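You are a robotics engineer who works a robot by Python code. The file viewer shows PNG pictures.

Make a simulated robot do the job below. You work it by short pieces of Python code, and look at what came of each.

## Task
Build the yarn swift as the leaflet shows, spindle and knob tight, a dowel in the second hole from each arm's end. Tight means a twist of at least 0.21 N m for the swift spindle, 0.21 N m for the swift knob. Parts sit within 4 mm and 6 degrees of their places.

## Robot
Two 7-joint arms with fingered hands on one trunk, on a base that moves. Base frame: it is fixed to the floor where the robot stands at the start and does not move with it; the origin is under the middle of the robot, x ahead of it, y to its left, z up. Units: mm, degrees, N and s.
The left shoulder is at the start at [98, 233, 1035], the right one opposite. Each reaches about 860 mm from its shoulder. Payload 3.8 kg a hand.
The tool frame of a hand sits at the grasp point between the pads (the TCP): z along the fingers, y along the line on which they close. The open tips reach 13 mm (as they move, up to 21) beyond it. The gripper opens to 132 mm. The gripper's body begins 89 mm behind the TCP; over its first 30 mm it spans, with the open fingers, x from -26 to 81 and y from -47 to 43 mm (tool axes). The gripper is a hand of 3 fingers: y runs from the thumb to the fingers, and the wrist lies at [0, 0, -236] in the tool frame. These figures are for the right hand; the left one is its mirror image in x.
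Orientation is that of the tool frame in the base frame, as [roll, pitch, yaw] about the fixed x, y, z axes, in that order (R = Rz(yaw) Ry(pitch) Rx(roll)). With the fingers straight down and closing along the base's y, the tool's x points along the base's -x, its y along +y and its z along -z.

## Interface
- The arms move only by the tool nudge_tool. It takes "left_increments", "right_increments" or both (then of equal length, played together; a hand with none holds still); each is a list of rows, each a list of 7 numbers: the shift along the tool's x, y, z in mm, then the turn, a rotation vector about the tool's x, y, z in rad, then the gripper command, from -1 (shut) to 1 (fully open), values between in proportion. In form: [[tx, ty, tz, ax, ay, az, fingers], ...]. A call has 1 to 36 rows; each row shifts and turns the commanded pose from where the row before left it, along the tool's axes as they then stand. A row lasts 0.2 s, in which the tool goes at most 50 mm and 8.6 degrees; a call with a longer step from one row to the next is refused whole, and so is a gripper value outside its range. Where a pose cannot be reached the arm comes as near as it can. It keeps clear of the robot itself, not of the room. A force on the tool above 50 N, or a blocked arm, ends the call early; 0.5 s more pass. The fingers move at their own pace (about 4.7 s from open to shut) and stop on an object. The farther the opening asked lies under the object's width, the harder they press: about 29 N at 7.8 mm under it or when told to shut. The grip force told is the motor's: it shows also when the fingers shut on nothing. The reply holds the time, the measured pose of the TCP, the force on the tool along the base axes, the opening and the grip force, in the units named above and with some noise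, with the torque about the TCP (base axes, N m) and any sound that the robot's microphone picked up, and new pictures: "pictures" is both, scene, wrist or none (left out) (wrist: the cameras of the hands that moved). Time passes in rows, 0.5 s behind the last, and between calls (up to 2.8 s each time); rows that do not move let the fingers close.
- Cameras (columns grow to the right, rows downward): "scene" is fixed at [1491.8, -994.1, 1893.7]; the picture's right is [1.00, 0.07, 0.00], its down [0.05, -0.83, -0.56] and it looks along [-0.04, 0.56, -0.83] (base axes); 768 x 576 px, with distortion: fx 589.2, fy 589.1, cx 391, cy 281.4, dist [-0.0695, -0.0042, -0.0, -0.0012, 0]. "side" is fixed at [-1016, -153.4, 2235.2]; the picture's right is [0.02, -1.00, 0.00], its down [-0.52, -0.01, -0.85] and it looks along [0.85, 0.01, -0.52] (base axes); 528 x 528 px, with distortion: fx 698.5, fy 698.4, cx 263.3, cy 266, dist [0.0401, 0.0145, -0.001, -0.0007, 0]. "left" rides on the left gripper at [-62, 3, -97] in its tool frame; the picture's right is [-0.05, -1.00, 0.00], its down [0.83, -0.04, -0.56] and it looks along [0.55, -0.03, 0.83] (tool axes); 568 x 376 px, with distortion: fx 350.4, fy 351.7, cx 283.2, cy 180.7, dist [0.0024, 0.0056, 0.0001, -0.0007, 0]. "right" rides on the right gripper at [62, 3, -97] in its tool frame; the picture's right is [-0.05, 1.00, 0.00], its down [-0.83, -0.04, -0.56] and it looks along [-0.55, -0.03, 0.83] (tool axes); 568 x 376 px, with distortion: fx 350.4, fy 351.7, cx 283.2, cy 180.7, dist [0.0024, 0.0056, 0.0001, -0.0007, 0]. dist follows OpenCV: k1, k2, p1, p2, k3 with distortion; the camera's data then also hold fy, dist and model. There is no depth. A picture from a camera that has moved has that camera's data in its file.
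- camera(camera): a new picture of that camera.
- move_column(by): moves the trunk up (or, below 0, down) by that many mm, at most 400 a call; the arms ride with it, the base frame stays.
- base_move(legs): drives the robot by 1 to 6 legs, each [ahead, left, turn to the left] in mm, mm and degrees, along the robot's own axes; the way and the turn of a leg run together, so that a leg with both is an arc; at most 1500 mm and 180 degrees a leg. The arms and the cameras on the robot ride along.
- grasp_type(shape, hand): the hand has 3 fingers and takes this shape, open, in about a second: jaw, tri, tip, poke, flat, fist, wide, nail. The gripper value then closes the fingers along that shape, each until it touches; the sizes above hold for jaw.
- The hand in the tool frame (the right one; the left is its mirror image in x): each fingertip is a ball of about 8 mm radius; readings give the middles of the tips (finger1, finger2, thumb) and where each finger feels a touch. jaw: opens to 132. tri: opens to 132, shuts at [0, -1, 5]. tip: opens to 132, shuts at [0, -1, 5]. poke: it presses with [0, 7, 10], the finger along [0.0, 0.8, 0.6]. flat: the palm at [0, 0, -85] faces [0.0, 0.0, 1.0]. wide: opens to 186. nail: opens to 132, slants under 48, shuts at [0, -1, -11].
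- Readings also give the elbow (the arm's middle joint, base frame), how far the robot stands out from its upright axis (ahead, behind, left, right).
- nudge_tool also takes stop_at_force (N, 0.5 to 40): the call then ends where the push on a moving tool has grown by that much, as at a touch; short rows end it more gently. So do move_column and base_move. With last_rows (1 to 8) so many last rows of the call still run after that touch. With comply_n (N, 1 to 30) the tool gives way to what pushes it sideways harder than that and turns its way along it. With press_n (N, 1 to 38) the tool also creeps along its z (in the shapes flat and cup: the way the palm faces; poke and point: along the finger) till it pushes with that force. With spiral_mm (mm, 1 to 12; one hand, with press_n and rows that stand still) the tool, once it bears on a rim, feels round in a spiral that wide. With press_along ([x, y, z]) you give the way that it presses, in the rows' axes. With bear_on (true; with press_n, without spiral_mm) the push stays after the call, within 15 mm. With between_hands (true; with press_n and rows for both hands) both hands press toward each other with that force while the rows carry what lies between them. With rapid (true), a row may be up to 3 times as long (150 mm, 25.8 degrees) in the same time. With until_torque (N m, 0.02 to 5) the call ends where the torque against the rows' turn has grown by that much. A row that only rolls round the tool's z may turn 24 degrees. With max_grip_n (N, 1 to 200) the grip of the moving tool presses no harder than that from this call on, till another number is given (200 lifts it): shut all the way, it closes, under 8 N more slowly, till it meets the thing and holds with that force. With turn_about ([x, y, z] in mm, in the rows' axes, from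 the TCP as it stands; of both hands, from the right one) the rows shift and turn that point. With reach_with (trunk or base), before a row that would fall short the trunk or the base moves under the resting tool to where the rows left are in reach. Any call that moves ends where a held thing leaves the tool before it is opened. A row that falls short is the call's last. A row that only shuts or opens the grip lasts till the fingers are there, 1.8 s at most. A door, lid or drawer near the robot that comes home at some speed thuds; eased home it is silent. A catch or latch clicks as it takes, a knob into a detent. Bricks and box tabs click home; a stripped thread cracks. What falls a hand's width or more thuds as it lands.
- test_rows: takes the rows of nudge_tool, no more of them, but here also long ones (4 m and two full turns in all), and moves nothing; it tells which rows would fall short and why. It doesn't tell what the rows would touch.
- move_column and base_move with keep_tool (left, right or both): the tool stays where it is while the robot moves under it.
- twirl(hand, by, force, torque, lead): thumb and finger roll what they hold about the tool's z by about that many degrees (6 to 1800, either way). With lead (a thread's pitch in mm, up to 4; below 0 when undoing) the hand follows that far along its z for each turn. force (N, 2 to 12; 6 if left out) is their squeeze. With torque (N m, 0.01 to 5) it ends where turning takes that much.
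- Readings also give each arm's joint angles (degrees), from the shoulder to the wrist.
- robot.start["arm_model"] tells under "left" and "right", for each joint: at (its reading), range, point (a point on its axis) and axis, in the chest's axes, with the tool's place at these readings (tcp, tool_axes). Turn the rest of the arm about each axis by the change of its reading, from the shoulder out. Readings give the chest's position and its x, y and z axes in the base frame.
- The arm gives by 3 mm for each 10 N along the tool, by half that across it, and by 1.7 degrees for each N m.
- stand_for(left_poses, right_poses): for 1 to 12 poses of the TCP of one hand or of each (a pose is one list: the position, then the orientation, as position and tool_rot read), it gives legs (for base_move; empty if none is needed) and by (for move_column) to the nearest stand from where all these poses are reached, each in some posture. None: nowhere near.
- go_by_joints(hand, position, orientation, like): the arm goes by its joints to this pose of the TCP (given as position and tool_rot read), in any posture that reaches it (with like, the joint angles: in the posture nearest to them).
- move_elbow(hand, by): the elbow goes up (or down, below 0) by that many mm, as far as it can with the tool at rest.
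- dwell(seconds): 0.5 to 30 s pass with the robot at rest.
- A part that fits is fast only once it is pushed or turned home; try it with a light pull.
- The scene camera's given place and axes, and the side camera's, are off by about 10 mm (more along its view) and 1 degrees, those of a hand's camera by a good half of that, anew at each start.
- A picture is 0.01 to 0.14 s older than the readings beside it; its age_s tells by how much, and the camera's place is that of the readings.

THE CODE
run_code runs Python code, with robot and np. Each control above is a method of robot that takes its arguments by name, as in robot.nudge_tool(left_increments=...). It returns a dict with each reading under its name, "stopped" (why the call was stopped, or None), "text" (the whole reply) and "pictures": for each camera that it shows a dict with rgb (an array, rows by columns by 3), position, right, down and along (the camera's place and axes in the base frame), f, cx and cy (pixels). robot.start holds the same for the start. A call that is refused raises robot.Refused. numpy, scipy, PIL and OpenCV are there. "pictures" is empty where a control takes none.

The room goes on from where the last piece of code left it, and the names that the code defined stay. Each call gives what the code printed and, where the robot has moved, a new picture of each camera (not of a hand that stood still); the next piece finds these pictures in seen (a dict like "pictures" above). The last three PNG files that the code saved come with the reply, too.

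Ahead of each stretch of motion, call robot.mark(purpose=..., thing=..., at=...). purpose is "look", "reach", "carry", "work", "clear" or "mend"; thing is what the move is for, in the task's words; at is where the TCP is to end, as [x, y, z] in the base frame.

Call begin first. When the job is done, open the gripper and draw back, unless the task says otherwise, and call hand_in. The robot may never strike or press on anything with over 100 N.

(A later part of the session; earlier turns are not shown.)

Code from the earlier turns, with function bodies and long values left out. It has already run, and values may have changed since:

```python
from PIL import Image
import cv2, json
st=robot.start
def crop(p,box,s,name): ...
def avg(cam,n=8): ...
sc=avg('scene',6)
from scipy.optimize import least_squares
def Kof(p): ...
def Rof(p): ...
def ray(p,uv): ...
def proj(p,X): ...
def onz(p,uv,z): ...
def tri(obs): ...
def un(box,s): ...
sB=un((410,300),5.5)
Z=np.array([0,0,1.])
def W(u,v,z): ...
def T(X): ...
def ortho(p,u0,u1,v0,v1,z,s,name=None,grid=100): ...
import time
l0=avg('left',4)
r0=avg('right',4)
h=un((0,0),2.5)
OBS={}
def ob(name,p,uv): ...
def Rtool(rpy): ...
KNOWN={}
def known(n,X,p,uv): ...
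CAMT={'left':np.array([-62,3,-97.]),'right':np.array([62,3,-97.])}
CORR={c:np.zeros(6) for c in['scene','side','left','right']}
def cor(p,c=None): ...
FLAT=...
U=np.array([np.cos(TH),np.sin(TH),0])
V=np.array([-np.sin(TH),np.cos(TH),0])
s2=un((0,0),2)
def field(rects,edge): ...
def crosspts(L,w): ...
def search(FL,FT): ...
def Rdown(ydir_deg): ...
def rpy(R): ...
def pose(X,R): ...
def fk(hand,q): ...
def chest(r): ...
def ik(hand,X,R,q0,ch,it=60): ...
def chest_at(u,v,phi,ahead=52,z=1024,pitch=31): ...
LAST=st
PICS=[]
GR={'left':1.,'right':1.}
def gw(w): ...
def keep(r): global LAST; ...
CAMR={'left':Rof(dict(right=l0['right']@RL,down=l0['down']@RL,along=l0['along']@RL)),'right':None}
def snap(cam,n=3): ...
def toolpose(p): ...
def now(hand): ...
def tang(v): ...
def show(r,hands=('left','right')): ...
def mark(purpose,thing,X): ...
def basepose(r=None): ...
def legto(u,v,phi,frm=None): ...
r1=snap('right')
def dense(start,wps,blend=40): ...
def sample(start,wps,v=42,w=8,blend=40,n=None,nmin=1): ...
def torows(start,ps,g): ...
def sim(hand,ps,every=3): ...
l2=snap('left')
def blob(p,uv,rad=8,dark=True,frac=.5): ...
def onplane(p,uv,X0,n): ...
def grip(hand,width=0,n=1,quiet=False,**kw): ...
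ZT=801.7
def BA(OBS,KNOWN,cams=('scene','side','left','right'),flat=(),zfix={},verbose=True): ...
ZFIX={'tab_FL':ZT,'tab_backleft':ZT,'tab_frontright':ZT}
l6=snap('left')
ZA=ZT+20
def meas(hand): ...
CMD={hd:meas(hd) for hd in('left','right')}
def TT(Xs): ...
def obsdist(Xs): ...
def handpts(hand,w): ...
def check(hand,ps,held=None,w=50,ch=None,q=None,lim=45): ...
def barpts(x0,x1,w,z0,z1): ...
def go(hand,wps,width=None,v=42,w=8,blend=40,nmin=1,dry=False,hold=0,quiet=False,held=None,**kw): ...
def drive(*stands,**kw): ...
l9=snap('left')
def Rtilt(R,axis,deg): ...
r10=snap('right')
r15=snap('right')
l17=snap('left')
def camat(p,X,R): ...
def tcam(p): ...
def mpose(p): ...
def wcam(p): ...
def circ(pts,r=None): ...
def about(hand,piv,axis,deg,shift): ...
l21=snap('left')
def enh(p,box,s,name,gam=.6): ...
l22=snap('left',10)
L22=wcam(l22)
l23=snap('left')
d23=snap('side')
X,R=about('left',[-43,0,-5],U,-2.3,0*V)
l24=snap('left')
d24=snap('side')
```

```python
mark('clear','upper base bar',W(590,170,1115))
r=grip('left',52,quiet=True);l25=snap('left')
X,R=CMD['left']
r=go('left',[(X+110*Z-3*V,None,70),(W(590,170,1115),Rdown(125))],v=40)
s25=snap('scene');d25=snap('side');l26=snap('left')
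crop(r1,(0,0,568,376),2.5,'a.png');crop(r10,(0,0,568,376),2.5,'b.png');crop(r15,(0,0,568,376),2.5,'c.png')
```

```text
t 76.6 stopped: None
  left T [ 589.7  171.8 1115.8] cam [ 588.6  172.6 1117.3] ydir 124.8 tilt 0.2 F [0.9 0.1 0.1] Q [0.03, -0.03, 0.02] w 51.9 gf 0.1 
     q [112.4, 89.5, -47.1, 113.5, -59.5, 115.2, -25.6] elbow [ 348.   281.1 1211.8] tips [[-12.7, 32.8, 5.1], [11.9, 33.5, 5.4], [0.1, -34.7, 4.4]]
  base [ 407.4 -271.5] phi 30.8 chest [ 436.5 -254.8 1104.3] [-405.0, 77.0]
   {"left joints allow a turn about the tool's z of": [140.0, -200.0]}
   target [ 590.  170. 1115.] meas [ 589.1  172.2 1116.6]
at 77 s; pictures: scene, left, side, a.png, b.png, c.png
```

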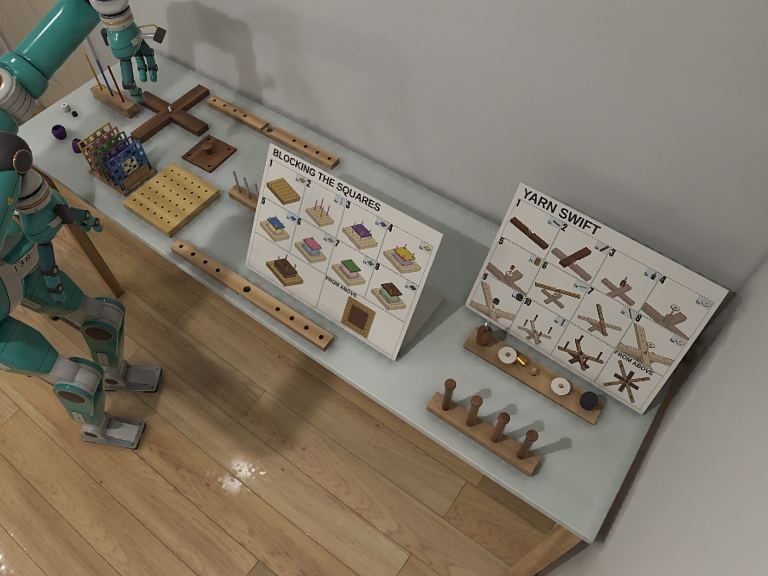

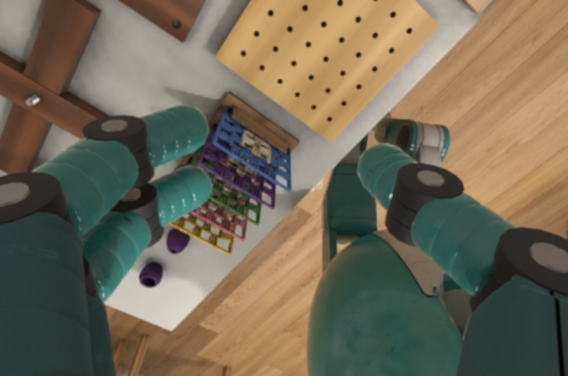

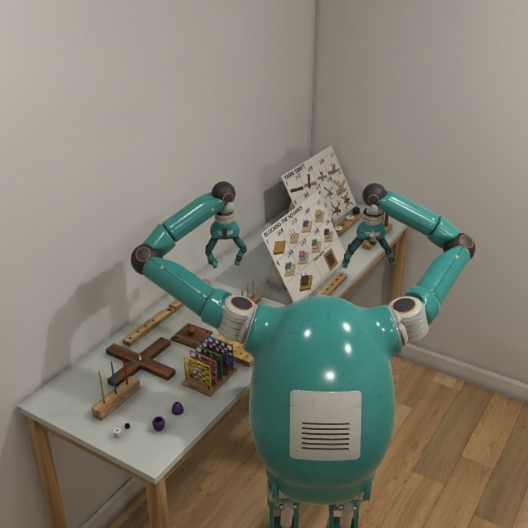

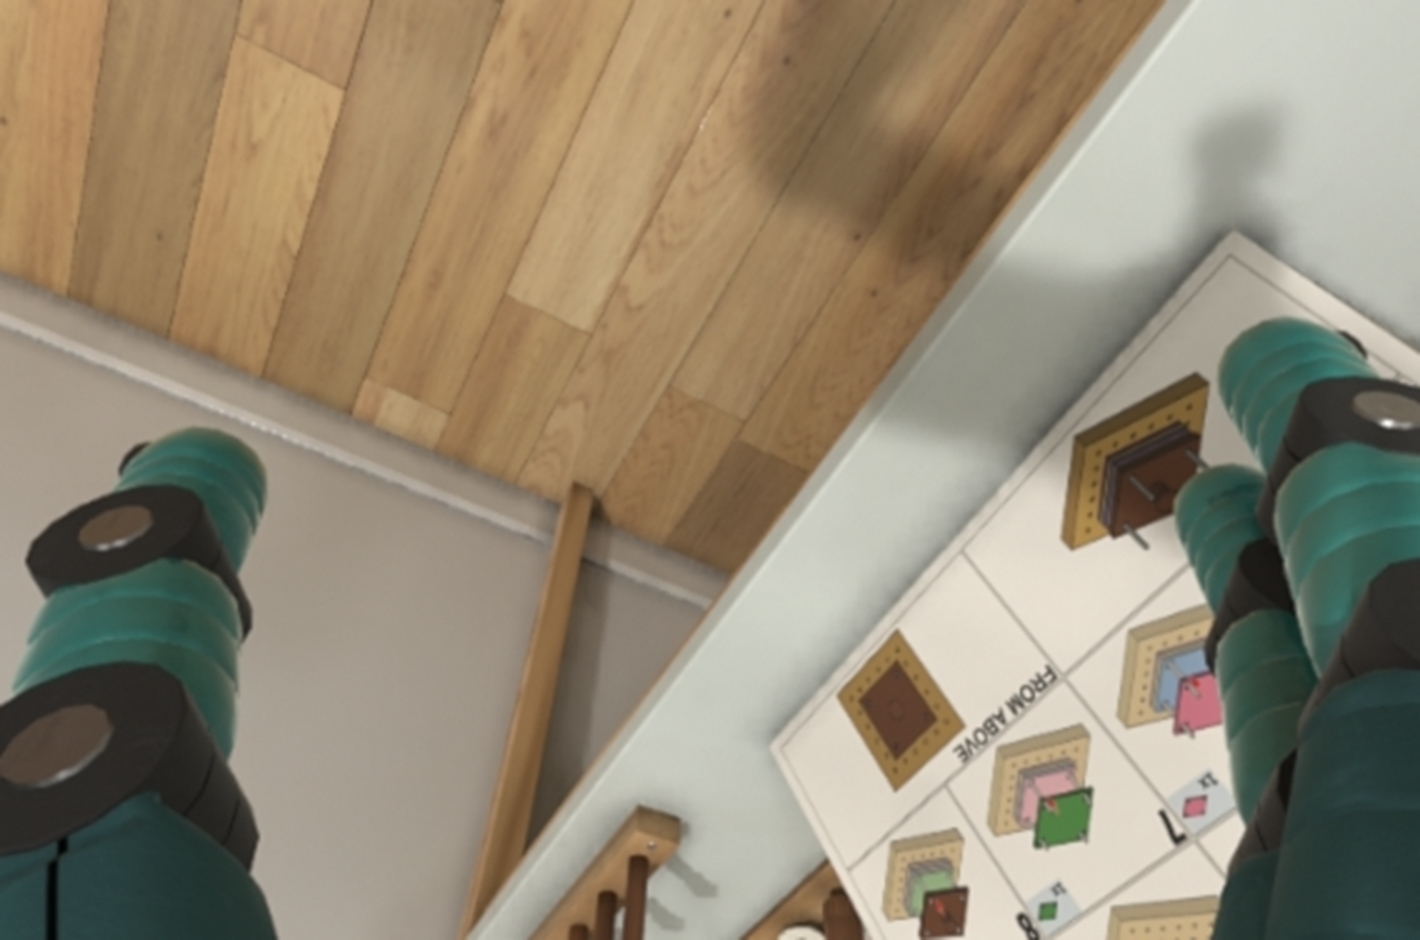

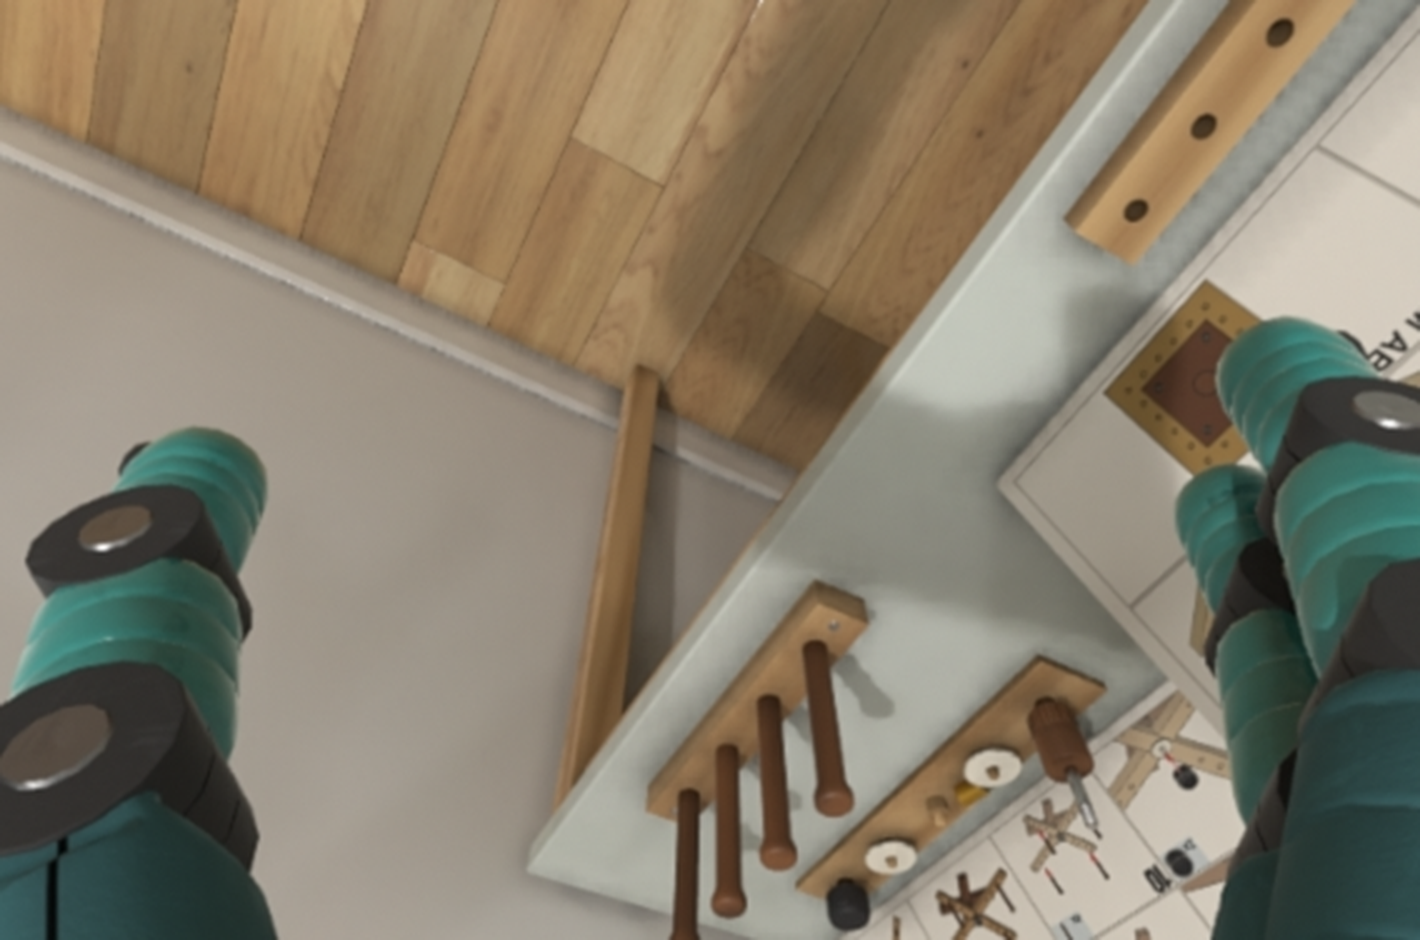

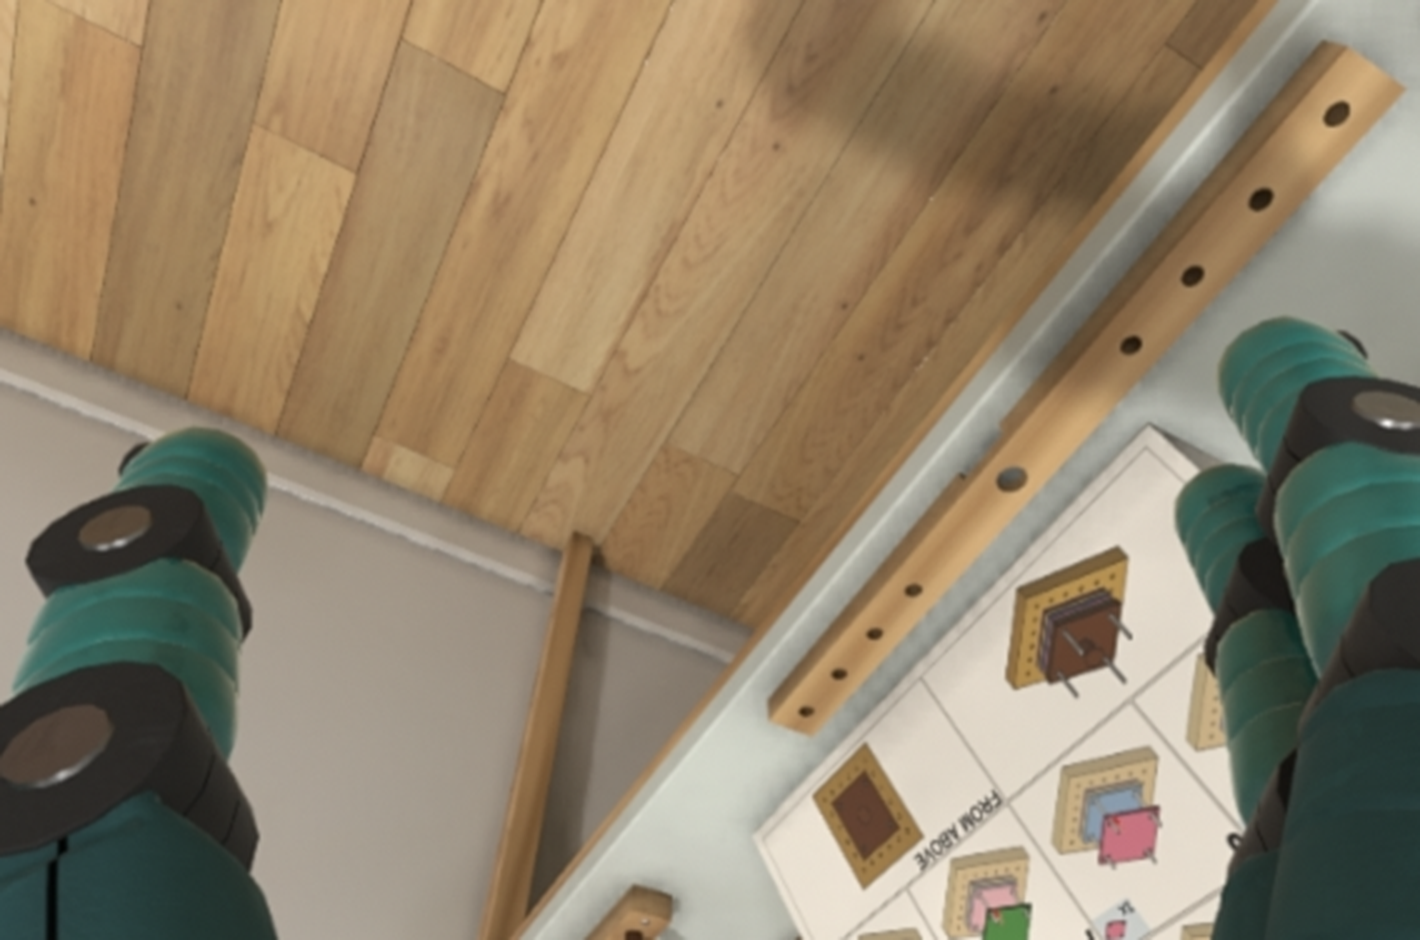

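```python
def fixpose(p):
    if p['cam'] in CAMT and 'r' in p and not p.get('fixed'):
        X,R=mpose(p);p['position']=X+R@CAMT[p['cam']];p['right'],p['down'],p['along']=CAMR[p['cam']]@R.T;p['fixed']=True
    return p
_mp=mpose
def mpose(p): return toolpose(p) if p.get('fixed') else _mp(p)
l0['r']=st;r0['r']=st
for p in PICS+[l0,r0]: fixpose(p)
def snap(cam,n=3):
    p=avg(cam,n);p['cam']=cam;p['r']=LAST;PICS.append(p);return fixpose(p)
# tool-fixed points: (pic, uv, hand, nominal point in that hand's tool frame, tool-pose picture, sigma px)
TOOLOBS=[]
for n,(pp,t) in dict(lf1=(l0,[-12,74.2,5]),lf2=(l0,[12,74.2,5]),lth=(l0,[0,-74.8,3.6]),rf1=(r0,[12,74.2,5]),rf2=(r0,[-12,74.2,5]),rth=(r0,[0,-74.8,3.6]),lw=(l0,[0,0,-236]),rw=(r0,[0,0,-236]),l2f1=(l2,[-12,32.2,5]),l2f2=(l2,[12,32.2,5]),l2th=(l2,[0,-32.8,3.8])).items():
    X,R=toolpose(pp);KNOWN[n]=X+R@t
MIR=[(h(42,322),h(1389,409),-21.5),(h(1337,456),h(116,528),-10)]
def fproj(pos,R,p,X):
    Xc=(X-pos)@R.T;x=Xc[:,0]/Xc[:,2];y=Xc[:,1]/Xc[:,2];k1,k2,p1,p2,k3=p['dist'];r2=x*x+y*y;g=1+k1*r2+k2*r2*r2
    return np.c_[(x*g+2*p1*x*y+p2*(r2+2*x*x))*p['f']+p['cx'],(y*g+p1*(r2+2*y*y)+2*p2*x*y)*p['fy']+p['cy']]
DIST=[]
def BA(verbose=True):
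    cams=('scene','side','left','right')
    names=[n for n in OBS if n not in KNOWN and len(OBS[n])>1];alln=names+list(KNOWN);ix={n:i for i,n in enumerate(alln)};KX=np.array(list(KNOWN.values()))
    X0=np.array([tri([(cor(p),uv) for p,uv in OBS[n]])[0] for n in names]);pics={}
    for n in alln:
        for p,uv in OBS[n]: pics.setdefault(id(p),(p,[]))[1].append((n,uv))
    PP=[(p,Rof(p),[ix[n] for n,_ in l],np.array([uv for _,uv in l]),np.array([((.4 if n not in KNOWN else 1.) if p['cam'] in('scene','side') else (.5 if n not in KNOWN else 2.5)) for n,_ in l]),l) for p,l in pics.values()]
    sig={'scene':[8,8,14,.7,.7,.7],'side':[8,8,14,.7,.7,.7],'left':[4,4,7,.5,.5,.5],'right':[4,4,7,.5,.5,.5]}
    hp=[i for i,a in enumerate(PP) if a[0]['cam'] in CAMT];n0=24;n1=n0+6*len(hp)
    def f(x,rep=False):
        C={c:x[6*i:6*i+6] for i,c in enumerate(cams)};E=dict(zip(hp,x[n0:n1].reshape(-1,6)));Pt=np.vstack([x[n1:].reshape(-1,3),KX])
        r=[C[c]/sig[c] for c in cams]+[(x[n0:n1].reshape(-1,6)/[.55,.55,.55,.1,.1,.1]).ravel()]
        for i,(p,R,ii,uv,w,l) in enumerate(PP):
            c=C[p['cam']]+E.get(i,0);e=fproj(p['position']+R.T@c[:3],cv2.Rodrigues(np.radians(c[3:]))[0].T@R,p,Pt[ii])-uv;r.append((e/w[:,None]).ravel())
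            if rep and verbose: print(p['cam'],E.get(i,np.zeros(0))[:3],[(n,ee.round(1).tolist()) for (n,_),ee in zip(l,e) if np.abs(ee).max()>1.2],'rms %.2f'%np.sqrt((e**2).mean()))
        for g in FLAT: z=Pt[[ix[n] for n in g],2];r.append((z-z.mean())/.3)
        r.append(np.array([(Pt[ix[n],2]-z)/.5 for n,z in ZFIX.items()]))
        r.append(np.array([(np.linalg.norm(Pt[ix[a]]-Pt[ix[b]])-d)/.3 for a,b,d in DIST]))
        cl,cr=C['left'],C['right'];pl=CAMT['left']+CAMR['left'].T@cl[:3];Rl=cv2.Rodrigues(np.radians(cl[3:]))[0].T@CAMR['left']
        for a,b,x0 in MIR:
            d=Rl.T@[(a[0]-283.2)/350.4,(a[1]-180.7)/351.7,1];Q=(pl+d*(x0-pl[0])/d[0])*[-1,1,1]
            r.append((fproj(CAMT['right']+CAMR['right'].T@cr[:3],cv2.Rodrigues(np.radians(cr[3:]))[0].T@CAMR['right'],dict(r0,dist=[0]*5),Q[None])[0]-b)/.8)
            if rep and verbose: print('mir',r[-1])
        if rep: return C,dict(zip(alln,Pt))
        return np.concatenate(r)
    s=least_squares(f,np.concatenate([CORR[c] for c in cams]+[np.zeros(n1-n0),X0.ravel()]),loss='soft_l1',f_scale=2,x_scale='jac',max_nfev=25)
    C,P=f(s.x,True);CORR.update(C)
    sd_=np.sqrt(np.diag(np.linalg.inv(s.jac.T@s.jac)))
    for i,c in enumerate(cams): print(c,C[c].round(2).tolist(),'+-',sd_[6*i:6*i+6].round(2).tolist())
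    return P
rB=un((240,210),5)
for n,q in dict(dow1=(468,557),dow2=(357,668),dow3=(258,765),wash2=(583,675)).items(): ob(n,r10,rB(*q))
ob('tab_frontright',r10,h(529,869))
ob('leafB_BR',r10,h(998,486));ob('leafB_BR',r1,h(769,746));ob('leafB_BR',r15,h(753,835))
ob('leafB_BL',r1,h(1234,230));ob('leafB_BL',r15,h(1149,424));ob('leafB_BL',sc,s2(490,533))
for n,a,b in[('wash1',(787,498),(537,299)),('spin_top',(985,600),(419,127)),('pb_FL',(879,266),(293,252)),('pb_FR',(392,724),(1010,683)),('pb_BL',(1013,328),(367,150)),('dr_s1',(467,201),(146,556))]: ob(n,r10,rB(*a));ob(n,sc,sB(*b))
ob('dr_s1',r1,h(652,846))
for n,qs in dict(fl1=[(r0,(395,634)),(r1,(506,295)),(r10,(573,138)),(r15,(510,358))],fl2=[(r0,(465,658)),(r1,(590,333)),(r10,(663,187)),(r15,(588,393))],fl3=[(r1,(742,438)),(r10,(820,312)),(r15,(734,492))],fl4=[(r1,(450,415)),(r10,(505,285)),(r15,(455,469))]).items():
    for p,q in qs: ob(n,p,h(*q))
    ZFIX[n]=0
S25=cor(s25)
for i,q in enumerate([(1336,113),(1260,198),(1192,275),(1131,344),(1011,478),(913,590),(875,633),(839,674),(806,711)]):
    uv=blob(r15,h(*q),7 if i<5 else 5) if i!=4 else h(*q);n='up%d'%i;ob(n,r15,uv);ZFIX[n]=ZA
    g0=proj(S25,onz(cor(r15),uv,ZA))[0];ob(n,s25,blob(s25,g0,4 if i!=4 else 5))
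for n,q in dict(up6=(1280,32),up7=(1203,126),up8=(1135,210)).items(): ob(n,r10,blob(r10,h(*q),8))
ob('up4',l9,blob(l9,(280,172),30));ob('up3',l9,blob(l9,(273,333),13))
DIST+=[('up0','up8',420),('armU_h1','armU_h8',420),('armL_h1','armL_h8',420),('bh_FL','bh_FR',125),('bh_FL','bh_BL',125),('bh_BR','bh_FR',125)]
ob('lid_BR',l17,h(750,807));ob('lid_FR',l17,h(1040,807));ob('armU_c',l6,h(718,359));ob('armU_h4',l6,h(698,729))
ob('bh_FL',l26,blob(l26,(331,118),4));ob('bh_BL',l26,blob(l26,(244,54),4));ob('tab_FL',l26,(171.5,330.5));ob('lid_FL',l26,(176,23))
for n in('armU_c','armL_h1'): ZFIX[n]=ZA
t0=time.time();P=BA();print(time.time()-t0)
for n in('dow1','dow2','dow3','dow4','wash1','wash2','spin_top','pb_FL','pb_FR','pb_BL','dr_s1','up0','up4','up8','leafB_BL','leafB_BR','tab_frontright'): print(n,TT(P[n])[0])
```

```text
scene [] [('spin_top', [0.0, -1.5]), ('lf1', [0.7, 1.4])] rms 0.34
side [] [] rms 0.23
right [-0.  -0.  -0.2] [] rms 0.35
left [ 0.2 -0.1 -0.4] [('l2f1', [-2.8, 0.7]), ('l2f2', [-2.9, 0.5]), ('l2th', [2.2, 1.8])] rms 0.87
left [ 0.2  0.3 -0.1] [] rms 0.11
left [-0.1  0.1 -0.1] [('bh_FL', [-0.1, -1.7])] rms 0.42
left [-0.7  0.1 -0. ] [] rms 0.18
right [ 0.1 -0.1  0.4] [] rms 0.35
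right [0.  0.1 0.3] [] rms 0.20
left [ 0.1 -0.4  0.1] [('lf1', [1.2, -2.1]), ('lth', [-2.5, 0.6])] rms 1.06
left [-0.2 -0.1  0. ] [] rms 0.30
right [-0.1 -0.5  0.3] [('bc_FR', [-0.1, 1.8]), ('rf1', [-2.8, -3.0]), ('rth', [2.6, -0.5]), ('rf2', [-1.6, -0.6])] rms 1.17
left [-0.1 -0.1  0. ] [] rms 0.09
scene [] [] rms 0.43
left [ 0.6  0.9 -0.1] [] rms 0.10
side [] [] rms 0.28
mir [0.4 1.1]
mir [-0.5 -0.9]
scene [1.7, -1.61, 1.24, 0.7, -0.46, -0.5] +- [2.15, 2.09, 2.32, 0.08, 0.09, 0.06]
side [-4.32, 6.75, 1.72, 0.67, -0.27, 0.16] +- [2.94, 3.27, 2.94, 0.08, 0.07, 0.07]
left [-0.22, 3.04, -4.53, 0.21, -0.28, 0.3] +- [0.52, 0.4, 0.44, 0.1, 0.12, 0.08]
right [-1.5, -5.97, -6.25, -0.12, -0.14, -0.57] +- [0.49, 0.47, 0.47, 0.09, 0.1, 0.08]
4.18981146812439
dow1 [1455.6   54.3  127.9]
dow2 [1510.9   54.2  128. ]
dow3 [1566.2   53.8  128. ]
dow4 [1620.8   54.   128. ]
wash1 [1497.2  223.2   24.4]
wash2 [1618.5  223.4   23.8]
spin_top [1436.3  221.3   97.6]
pb_FL [1408.6  198.     3.1]
pb_FR [1708.   196.2    5.8]
pb_BL [1408.6  252.5    5.6]
dr_s1 [1434.1   54.    22. ]
up0 [737.2  31.2  19.7]
up4 [946.6  32.3  19.9]
up8 [1157.1   34.4   20.2]
leafB_BL [890.6  84.9   3.4]
leafB_BR [1312.1   84.8    5.3]
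tab_frontright [1801.    -1.1   -0.2]
at 77 s; pictures: none, as the robot has not moved
```

```python
mark('reach','swift spindle',W(1437,223,ZT+45))
r=drive((1075,-210,90))
r=keep(robot.grasp_type(shape='tip',hand='right'));GR['right']=1.;show(r,['right'])
r27=snap('right');s27=snap('scene')
wp=[(W(1400,195,1090),Rdown(180),70),(W(1437,215,ZT+125),Rdown(180))]
go('right',wp,dry=True,width=132)
```

```text
t 82.0 stopped: None
  left T [ 781.9  180.8 1116.9] cam [ 780.1  180.  1116.8] ydir -175.0 tilt 0.2 F [-0.2 -0.2  0.8] Q [-0.02, 0.02, -0.05] w 51.9 gf 0.0 
     q [112.4, 89.6, -47.0, 113.6, -59.5, 115.1, -25.5] elbow [ 566.5   28.6 1211.8] tips [[-12.7, 32.8, 5.1], [11.9, 33.5, 5.4], [0.1, -34.7, 4.4]]
  right T [1232.1  213.7 1103.3] cam [1231.1  212.9 1103.4] ydir -179.1 tilt 0.1 F [-0.1 -0.6  0.3] Q [-0.01, 0.0, 0.0] w 131.8 gf 0.2 
     q [115.5, 66.2, -47.5, 110.1, 115.4, -115.0, -11.2] elbow [1486.1  139.2 1203.3] tips [[11.6, 74.3, 5.5], [-12.5, 74.3, 4.3], [0.0, -74.6, 3.6]]
  base [1076.1 -199.2] phi 91.1 chest [1073.4 -164.9 1105.4] [-404.0, 77.0]
   {'cut short': 'leg 1'}
t 82.9 stopped: None
  right T [1231.7  212.3 1103.8] cam [1232.   212.4 1104.7] ydir -179.1 tilt 0.1 F [0.9 0.4 0.1] Q [0.0, 0.0, 0.0] w 131.8 gf 0.0 
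     q [115.5, 66.2, -47.5, 110.1, 115.4, -115.0, -11.1] elbow [1486.1  139.2 1203.3] tips [[11.6, 74.3, 5.5], [-12.5, 74.3, 4.3], [0.0, -74.6, 3.6]]
  base [1076.  -199.4] phi 91.1 chest [1073.1 -165.6 1104.7] [-404.0, 77.0]
ikerr 0.2 q [ 79. 103. -52. 120. 103. -86. -49.] elbow [1611.6  -27.2 1179.2] [((3, 14), ('hand', 'leafB'))]
10 every row is in reach
at 83 s; pictures: scene, right, left, side
```

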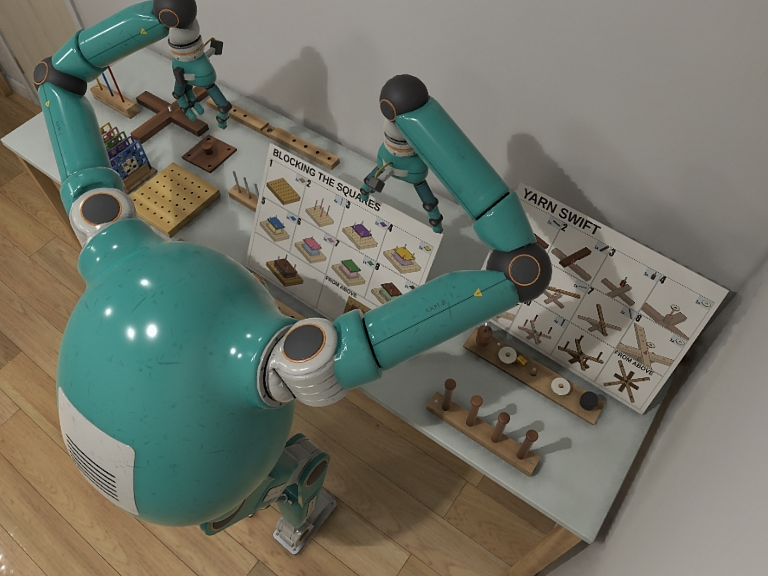

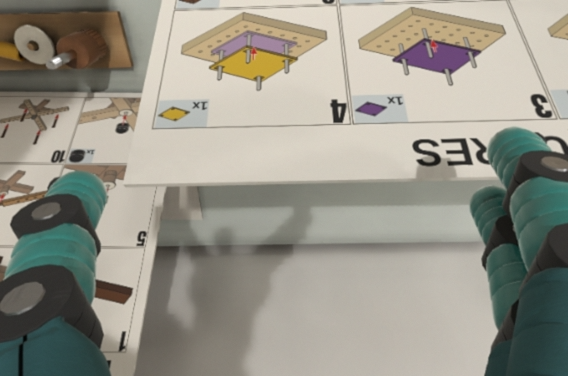

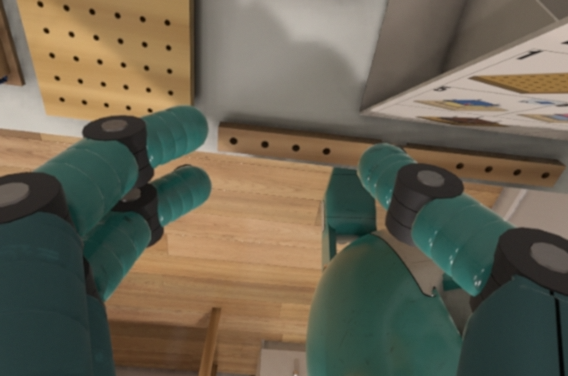

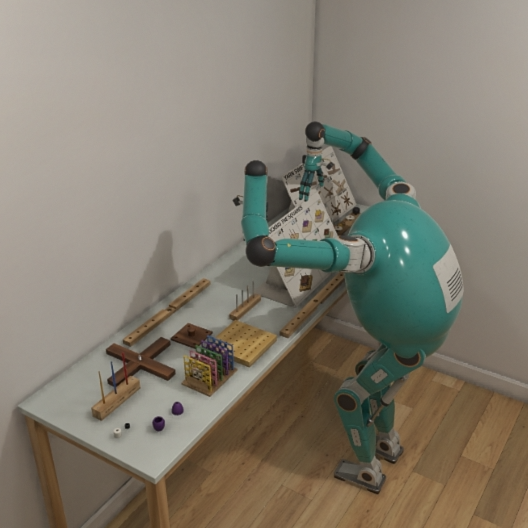

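```python
R27=cor(r27);print('leaf corner',TT(onz(R27,(125,185),1068.5)),'spin',TT(tri([(R27,(53,63)),(cor(sc),sB(419,127)),(cor(r10),rB(985,600))])[0]))
wp=[(W(1430,205,1108),Rdown(180),60),(W(1437,222,ZT+115),Rdown(180))]
go('right',wp,dry=True,width=110)
r=go('right',wp,width=44,v=32)
r28=snap('right');s28=snap('scene');crop(r28,(0,0,568,376),2.5,'a.png');crop(s28,(420,230,580,390),7,'b.png')
```

```text
leaf corner [[1308.9  232.8  266.8]] spin [[1436.1  221.2   95.9]]
ikerr 0.2 q [ 84. 102. -58. 119. 102. -84. -49.] elbow [1609.9  -20.7 1178.4] [((20, 0), ('hand', 'leafB'))]
11 every row is in reach
t 86.0 stopped: None
  right T [1435.5  223.   914.7] cam [1436.1  220.7  914.8] ydir 179.9 tilt 0.1 F [-0.1  0.2  0.2] Q [-0.0, 0.02, 0.02] w 44.4 gf 0.1 
     q [93.7, 102.6, -69.6, 119.6, 101.7, -81.9, -48.9] elbow [1609.   -20.5 1188.6] tips [[11.9, 30.2, 5.1], [-11.7, 29.7, 5.0], [0.5, -30.2, 4.0]]
  base [1076.  -199.4] phi 91.1 chest [1073.1 -165.6 1104.8] [-404.0, 77.0]
   {"right joints allow a turn about the tool's z of": [220.0, -120.0]}
   target [1437.   222.   916.7] meas [1435.8  221.8  914.7]
at 86 s; pictures: scene, right, side, a.png, b.png
```

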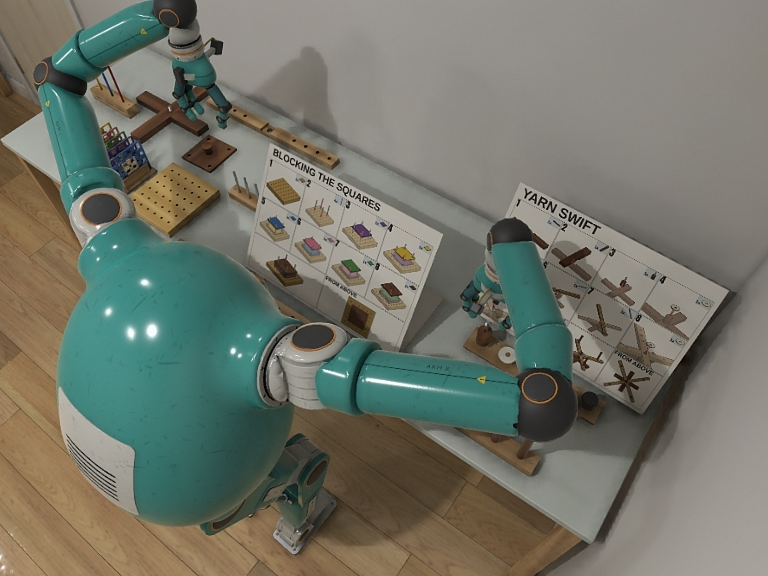

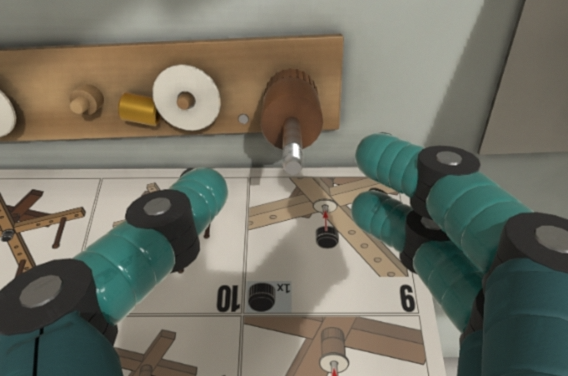

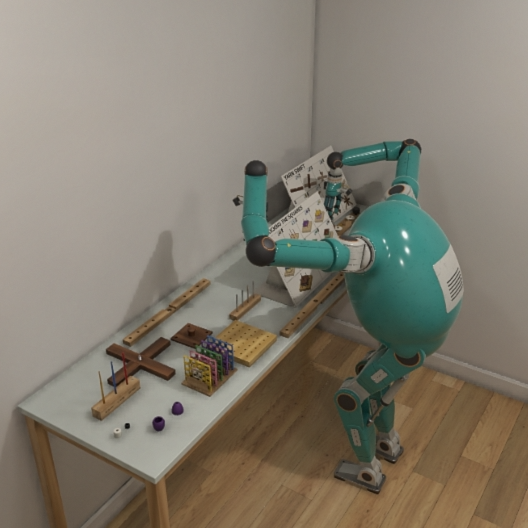

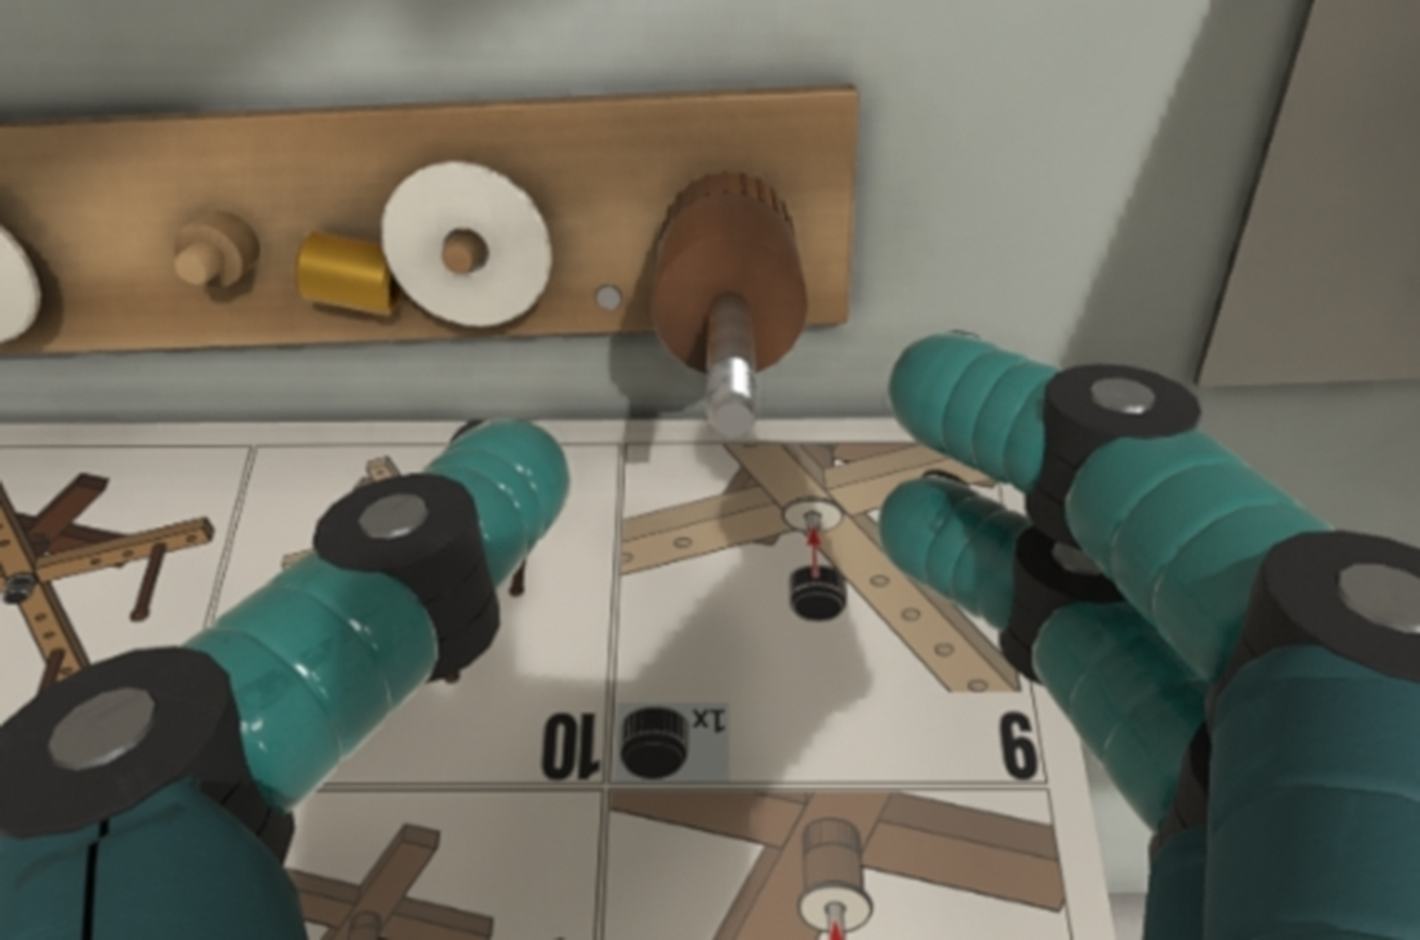

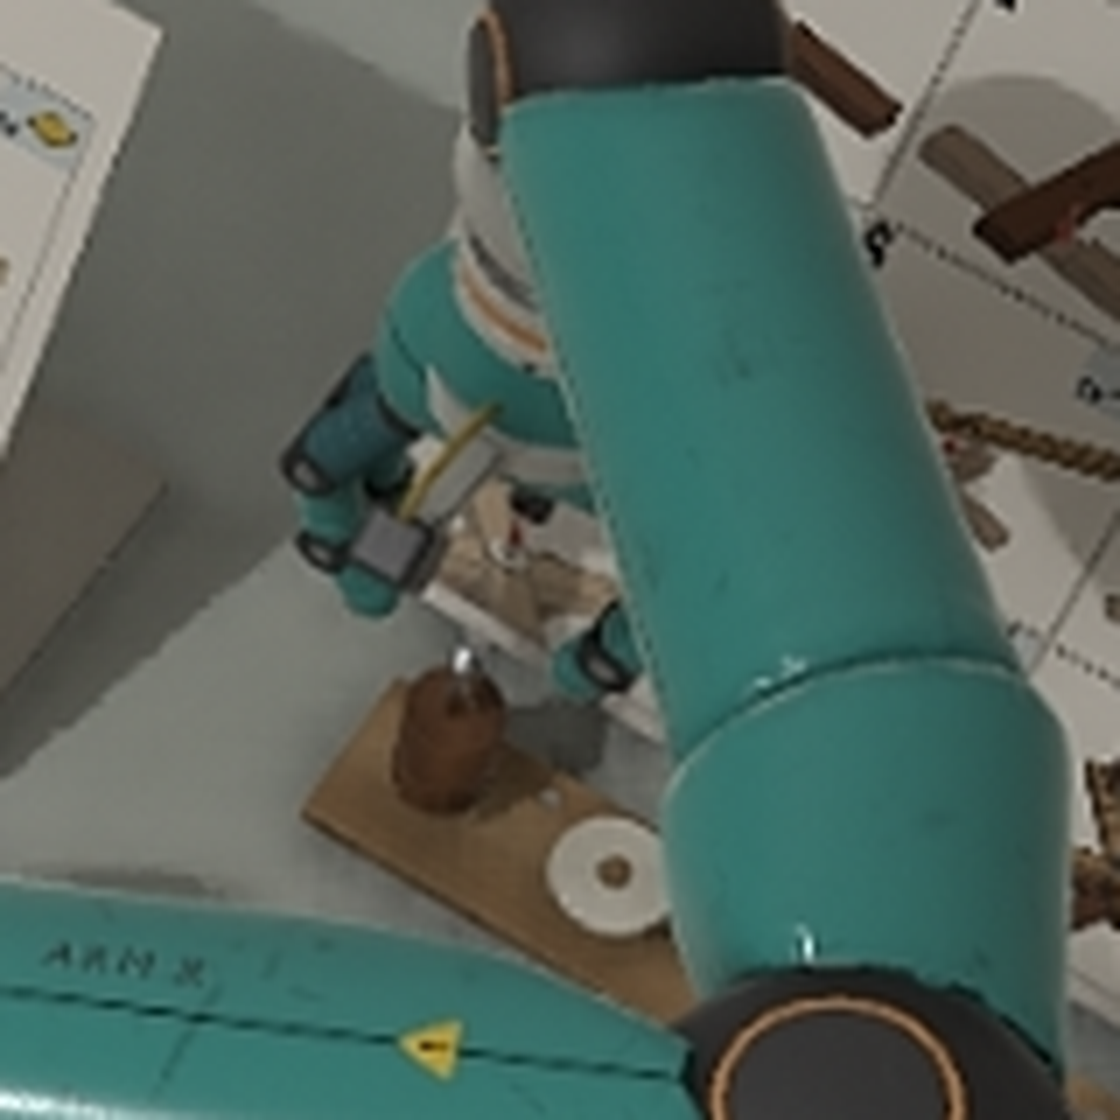

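```python
for n,q in dict(pb_FL=(858,91),pb_BL=(848,323),wash1=(459,256)).items(): ob(n,r28,h(*q))
OBS.pop('spin_top',None)
ob('pb_s1',r28,h(608,297));ob('pb_s1',sc,sB(488,241));ob('peg3',r28,h(195,265));ob('peg3',r10,rB(682,596));ob('peg3',sc,sB(680,385))
ob('leafY_BL',r28,h(1046,418)) if False else None
P=BA(False)
for n in('wash1','wash2','pb_FL','pb_BL','pb_s1','peg3'): print(n,TT(P[n])[0])
R28=cor(r28);R10=cor(r10)
print('top',TT(tri([(R28,h(732,419)),(R10,rB(985,600)),(cor(r27),(53,63))])[0]),'shoulder',TT(tri([(R28,h(730,308)),(R10,rB(941,487))])[0]))
for z in(60,63,66): print(z,circ([T(onz(R28,h(*q),ZT+z)) for q in[(652,300),(660,337),(690,366),(765,366),(795,342),(807,305)]]))
for z in(14,17,20): print('bottom',z,T(onz(R28,h(725,173),ZT+z)),'washer',circ([T(onz(R28,h(*q),ZT+z)) for q in[(381,232),(400,183),(455,161),(520,185),(552,255),(530,308),(480,326),(415,300)]]))
print('spacer',[T(onz(R28,h(*q),ZT+12)) for q in[(316,234),(386,244),(305,299),(388,316)]])
enh(r28,(50,50,340,190),5,'a.png',.8)
```

```text
scene [0.96, 0.57, 5.7, 0.79, -0.5, -0.46] +- [2.1, 1.85, 1.95, 0.08, 0.09, 0.05]
side [-4.97, 5.3, 2.61, 0.63, -0.25, 0.18] +- [2.89, 3.22, 2.89, 0.07, 0.07, 0.07]
left [0.13, 3.13, -4.43, 0.21, -0.29, 0.3] +- [0.51, 0.4, 0.44, 0.1, 0.12, 0.08]
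right [-1.95, -5.75, -6.18, -0.05, -0.11, -0.57] +- [0.47, 0.45, 0.46, 0.08, 0.1, 0.08]
wash1 [1495.7  221.6   25.2]
wash2 [1615.8  221.6   24.1]
pb_FL [1405.8  195.     5.4]
pb_BL [1406.   250.3    7.1]
pb_s1 [1465.8  238.9   11.3]
peg3 [1554.8  220.6   26.7]
top [[1434.2  220.8   98.3]] shoulder [[1434.4  220.2   61.3]]
60 (array([1434.7,  220.3]), np.float64(14.58411541434876))
63 (array([1434.7,  219. ]), np.float64(14.296166722707742))
66 (array([1434.7,  217.6]), np.float64(14.008218031267884))
bottom 14 [1434.7  208.9  815.7] washer (array([1495.8,  223.6]), np.float64(20.036714247910798))
bottom 17 [1434.7  208.   818.7] washer (array([1494.9,  222.5]), np.float64(19.733043220990194))
bottom 20 [1434.7  207.1  821.7] washer (array([1494. ,  221.4]), np.float64(19.4293721941913))
spacer [array([1531.6,  219.5,  813.7]), array([1515.7,  222.6,  813.7]), array([1539.2,  235.7,  813.7]), array([1519.9,  241. ,  813.7])]
at 86 s; pictures: a.png
```

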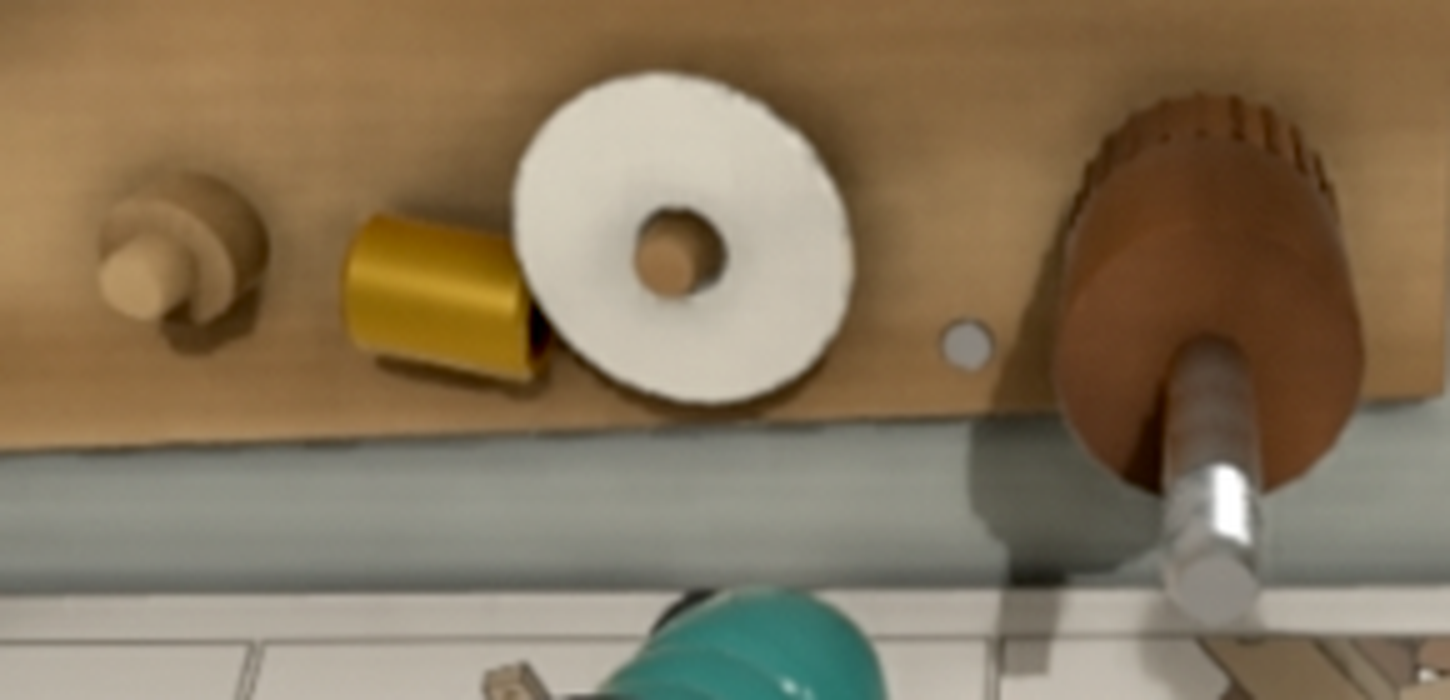

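```python
CMD['right']=(W(1436,221.9,915),CMD['right'][1])
r=go('right',[(W(1434.6,220.6,ZT+48),Rdown(180))],width=38,v=22)
r29=snap('right');crop(r29,(0,0,568,376),2.5,'a.png')
def drawcirc(im,cam,c,ax1,ax2,rad,s,box=(0,0),col=(0,255,0),n=48):
    a=np.linspace(0,2*np.pi,n,endpoint=False);q=proj(cam,np.array(c)+rad*(np.cos(a)[:,None]*np.array(ax1)+np.sin(a)[:,None]*np.array(ax2)))
    for x,y in q: cv2.circle(im,(int(round((x-box[0]+.5)*s-.5)),int(round((y-box[1]+.5)*s-.5))),1,col,-1)
def overlay(p,cam,circles,box,s,name,gam=.8):
    a=p['rgb'].astype(float)/255;im=np.array(Image.fromarray((a**gam*255).astype(np.uint8)).crop(box).resize((int((box[2]-box[0])*s),int((box[3]-box[1])*s)),Image.LANCZOS))
    for c in circles: drawcirc(im,cam,c[0],*(c[3] if len(c)>3 else([1,0,0],[0,1,0])),c[1],s,box,c[2] if len(c)>2 else(0,255,0))
    Image.fromarray(im).save(name)
overlay(r29,cor(r29),[(W(1434.6,220.6,ZT+z),rd) for z,rd in[(15,14),(60,14),(98,4)]],(190,90,390,340),5,'b.png')
```

```text
t 87.4 stopped: None
  right T [1434.9  219.4  851.2] cam [1435.6  219.8  851.2] ydir 179.9 tilt 0.1 F [-0.4 -0.8  0.4] Q [-0.01, 0.0, 0.0] w 37.1 gf 0.1 
     q [86.6, 99.9, -72.9, 120.3, 94.7, -73.4, -47.0] elbow [1610.8   -9.8 1169.7] tips [[12.1, 27.7, 6.1], [-12.0, 26.8, 6.3], [-0.1, -27.5, 3.7]]
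  base [1076.  -199.4] phi 91.1 chest [1073.1 -165.6 1104.8] [-404.0, 77.0]
   {"right joints allow a turn about the tool's z of": [220.0, -120.0]}
   target [1434.6  220.6  849.7] meas [1435.3  219.6  851.2]
at 87 s; pictures: scene, right, side, a.png, b.png
```

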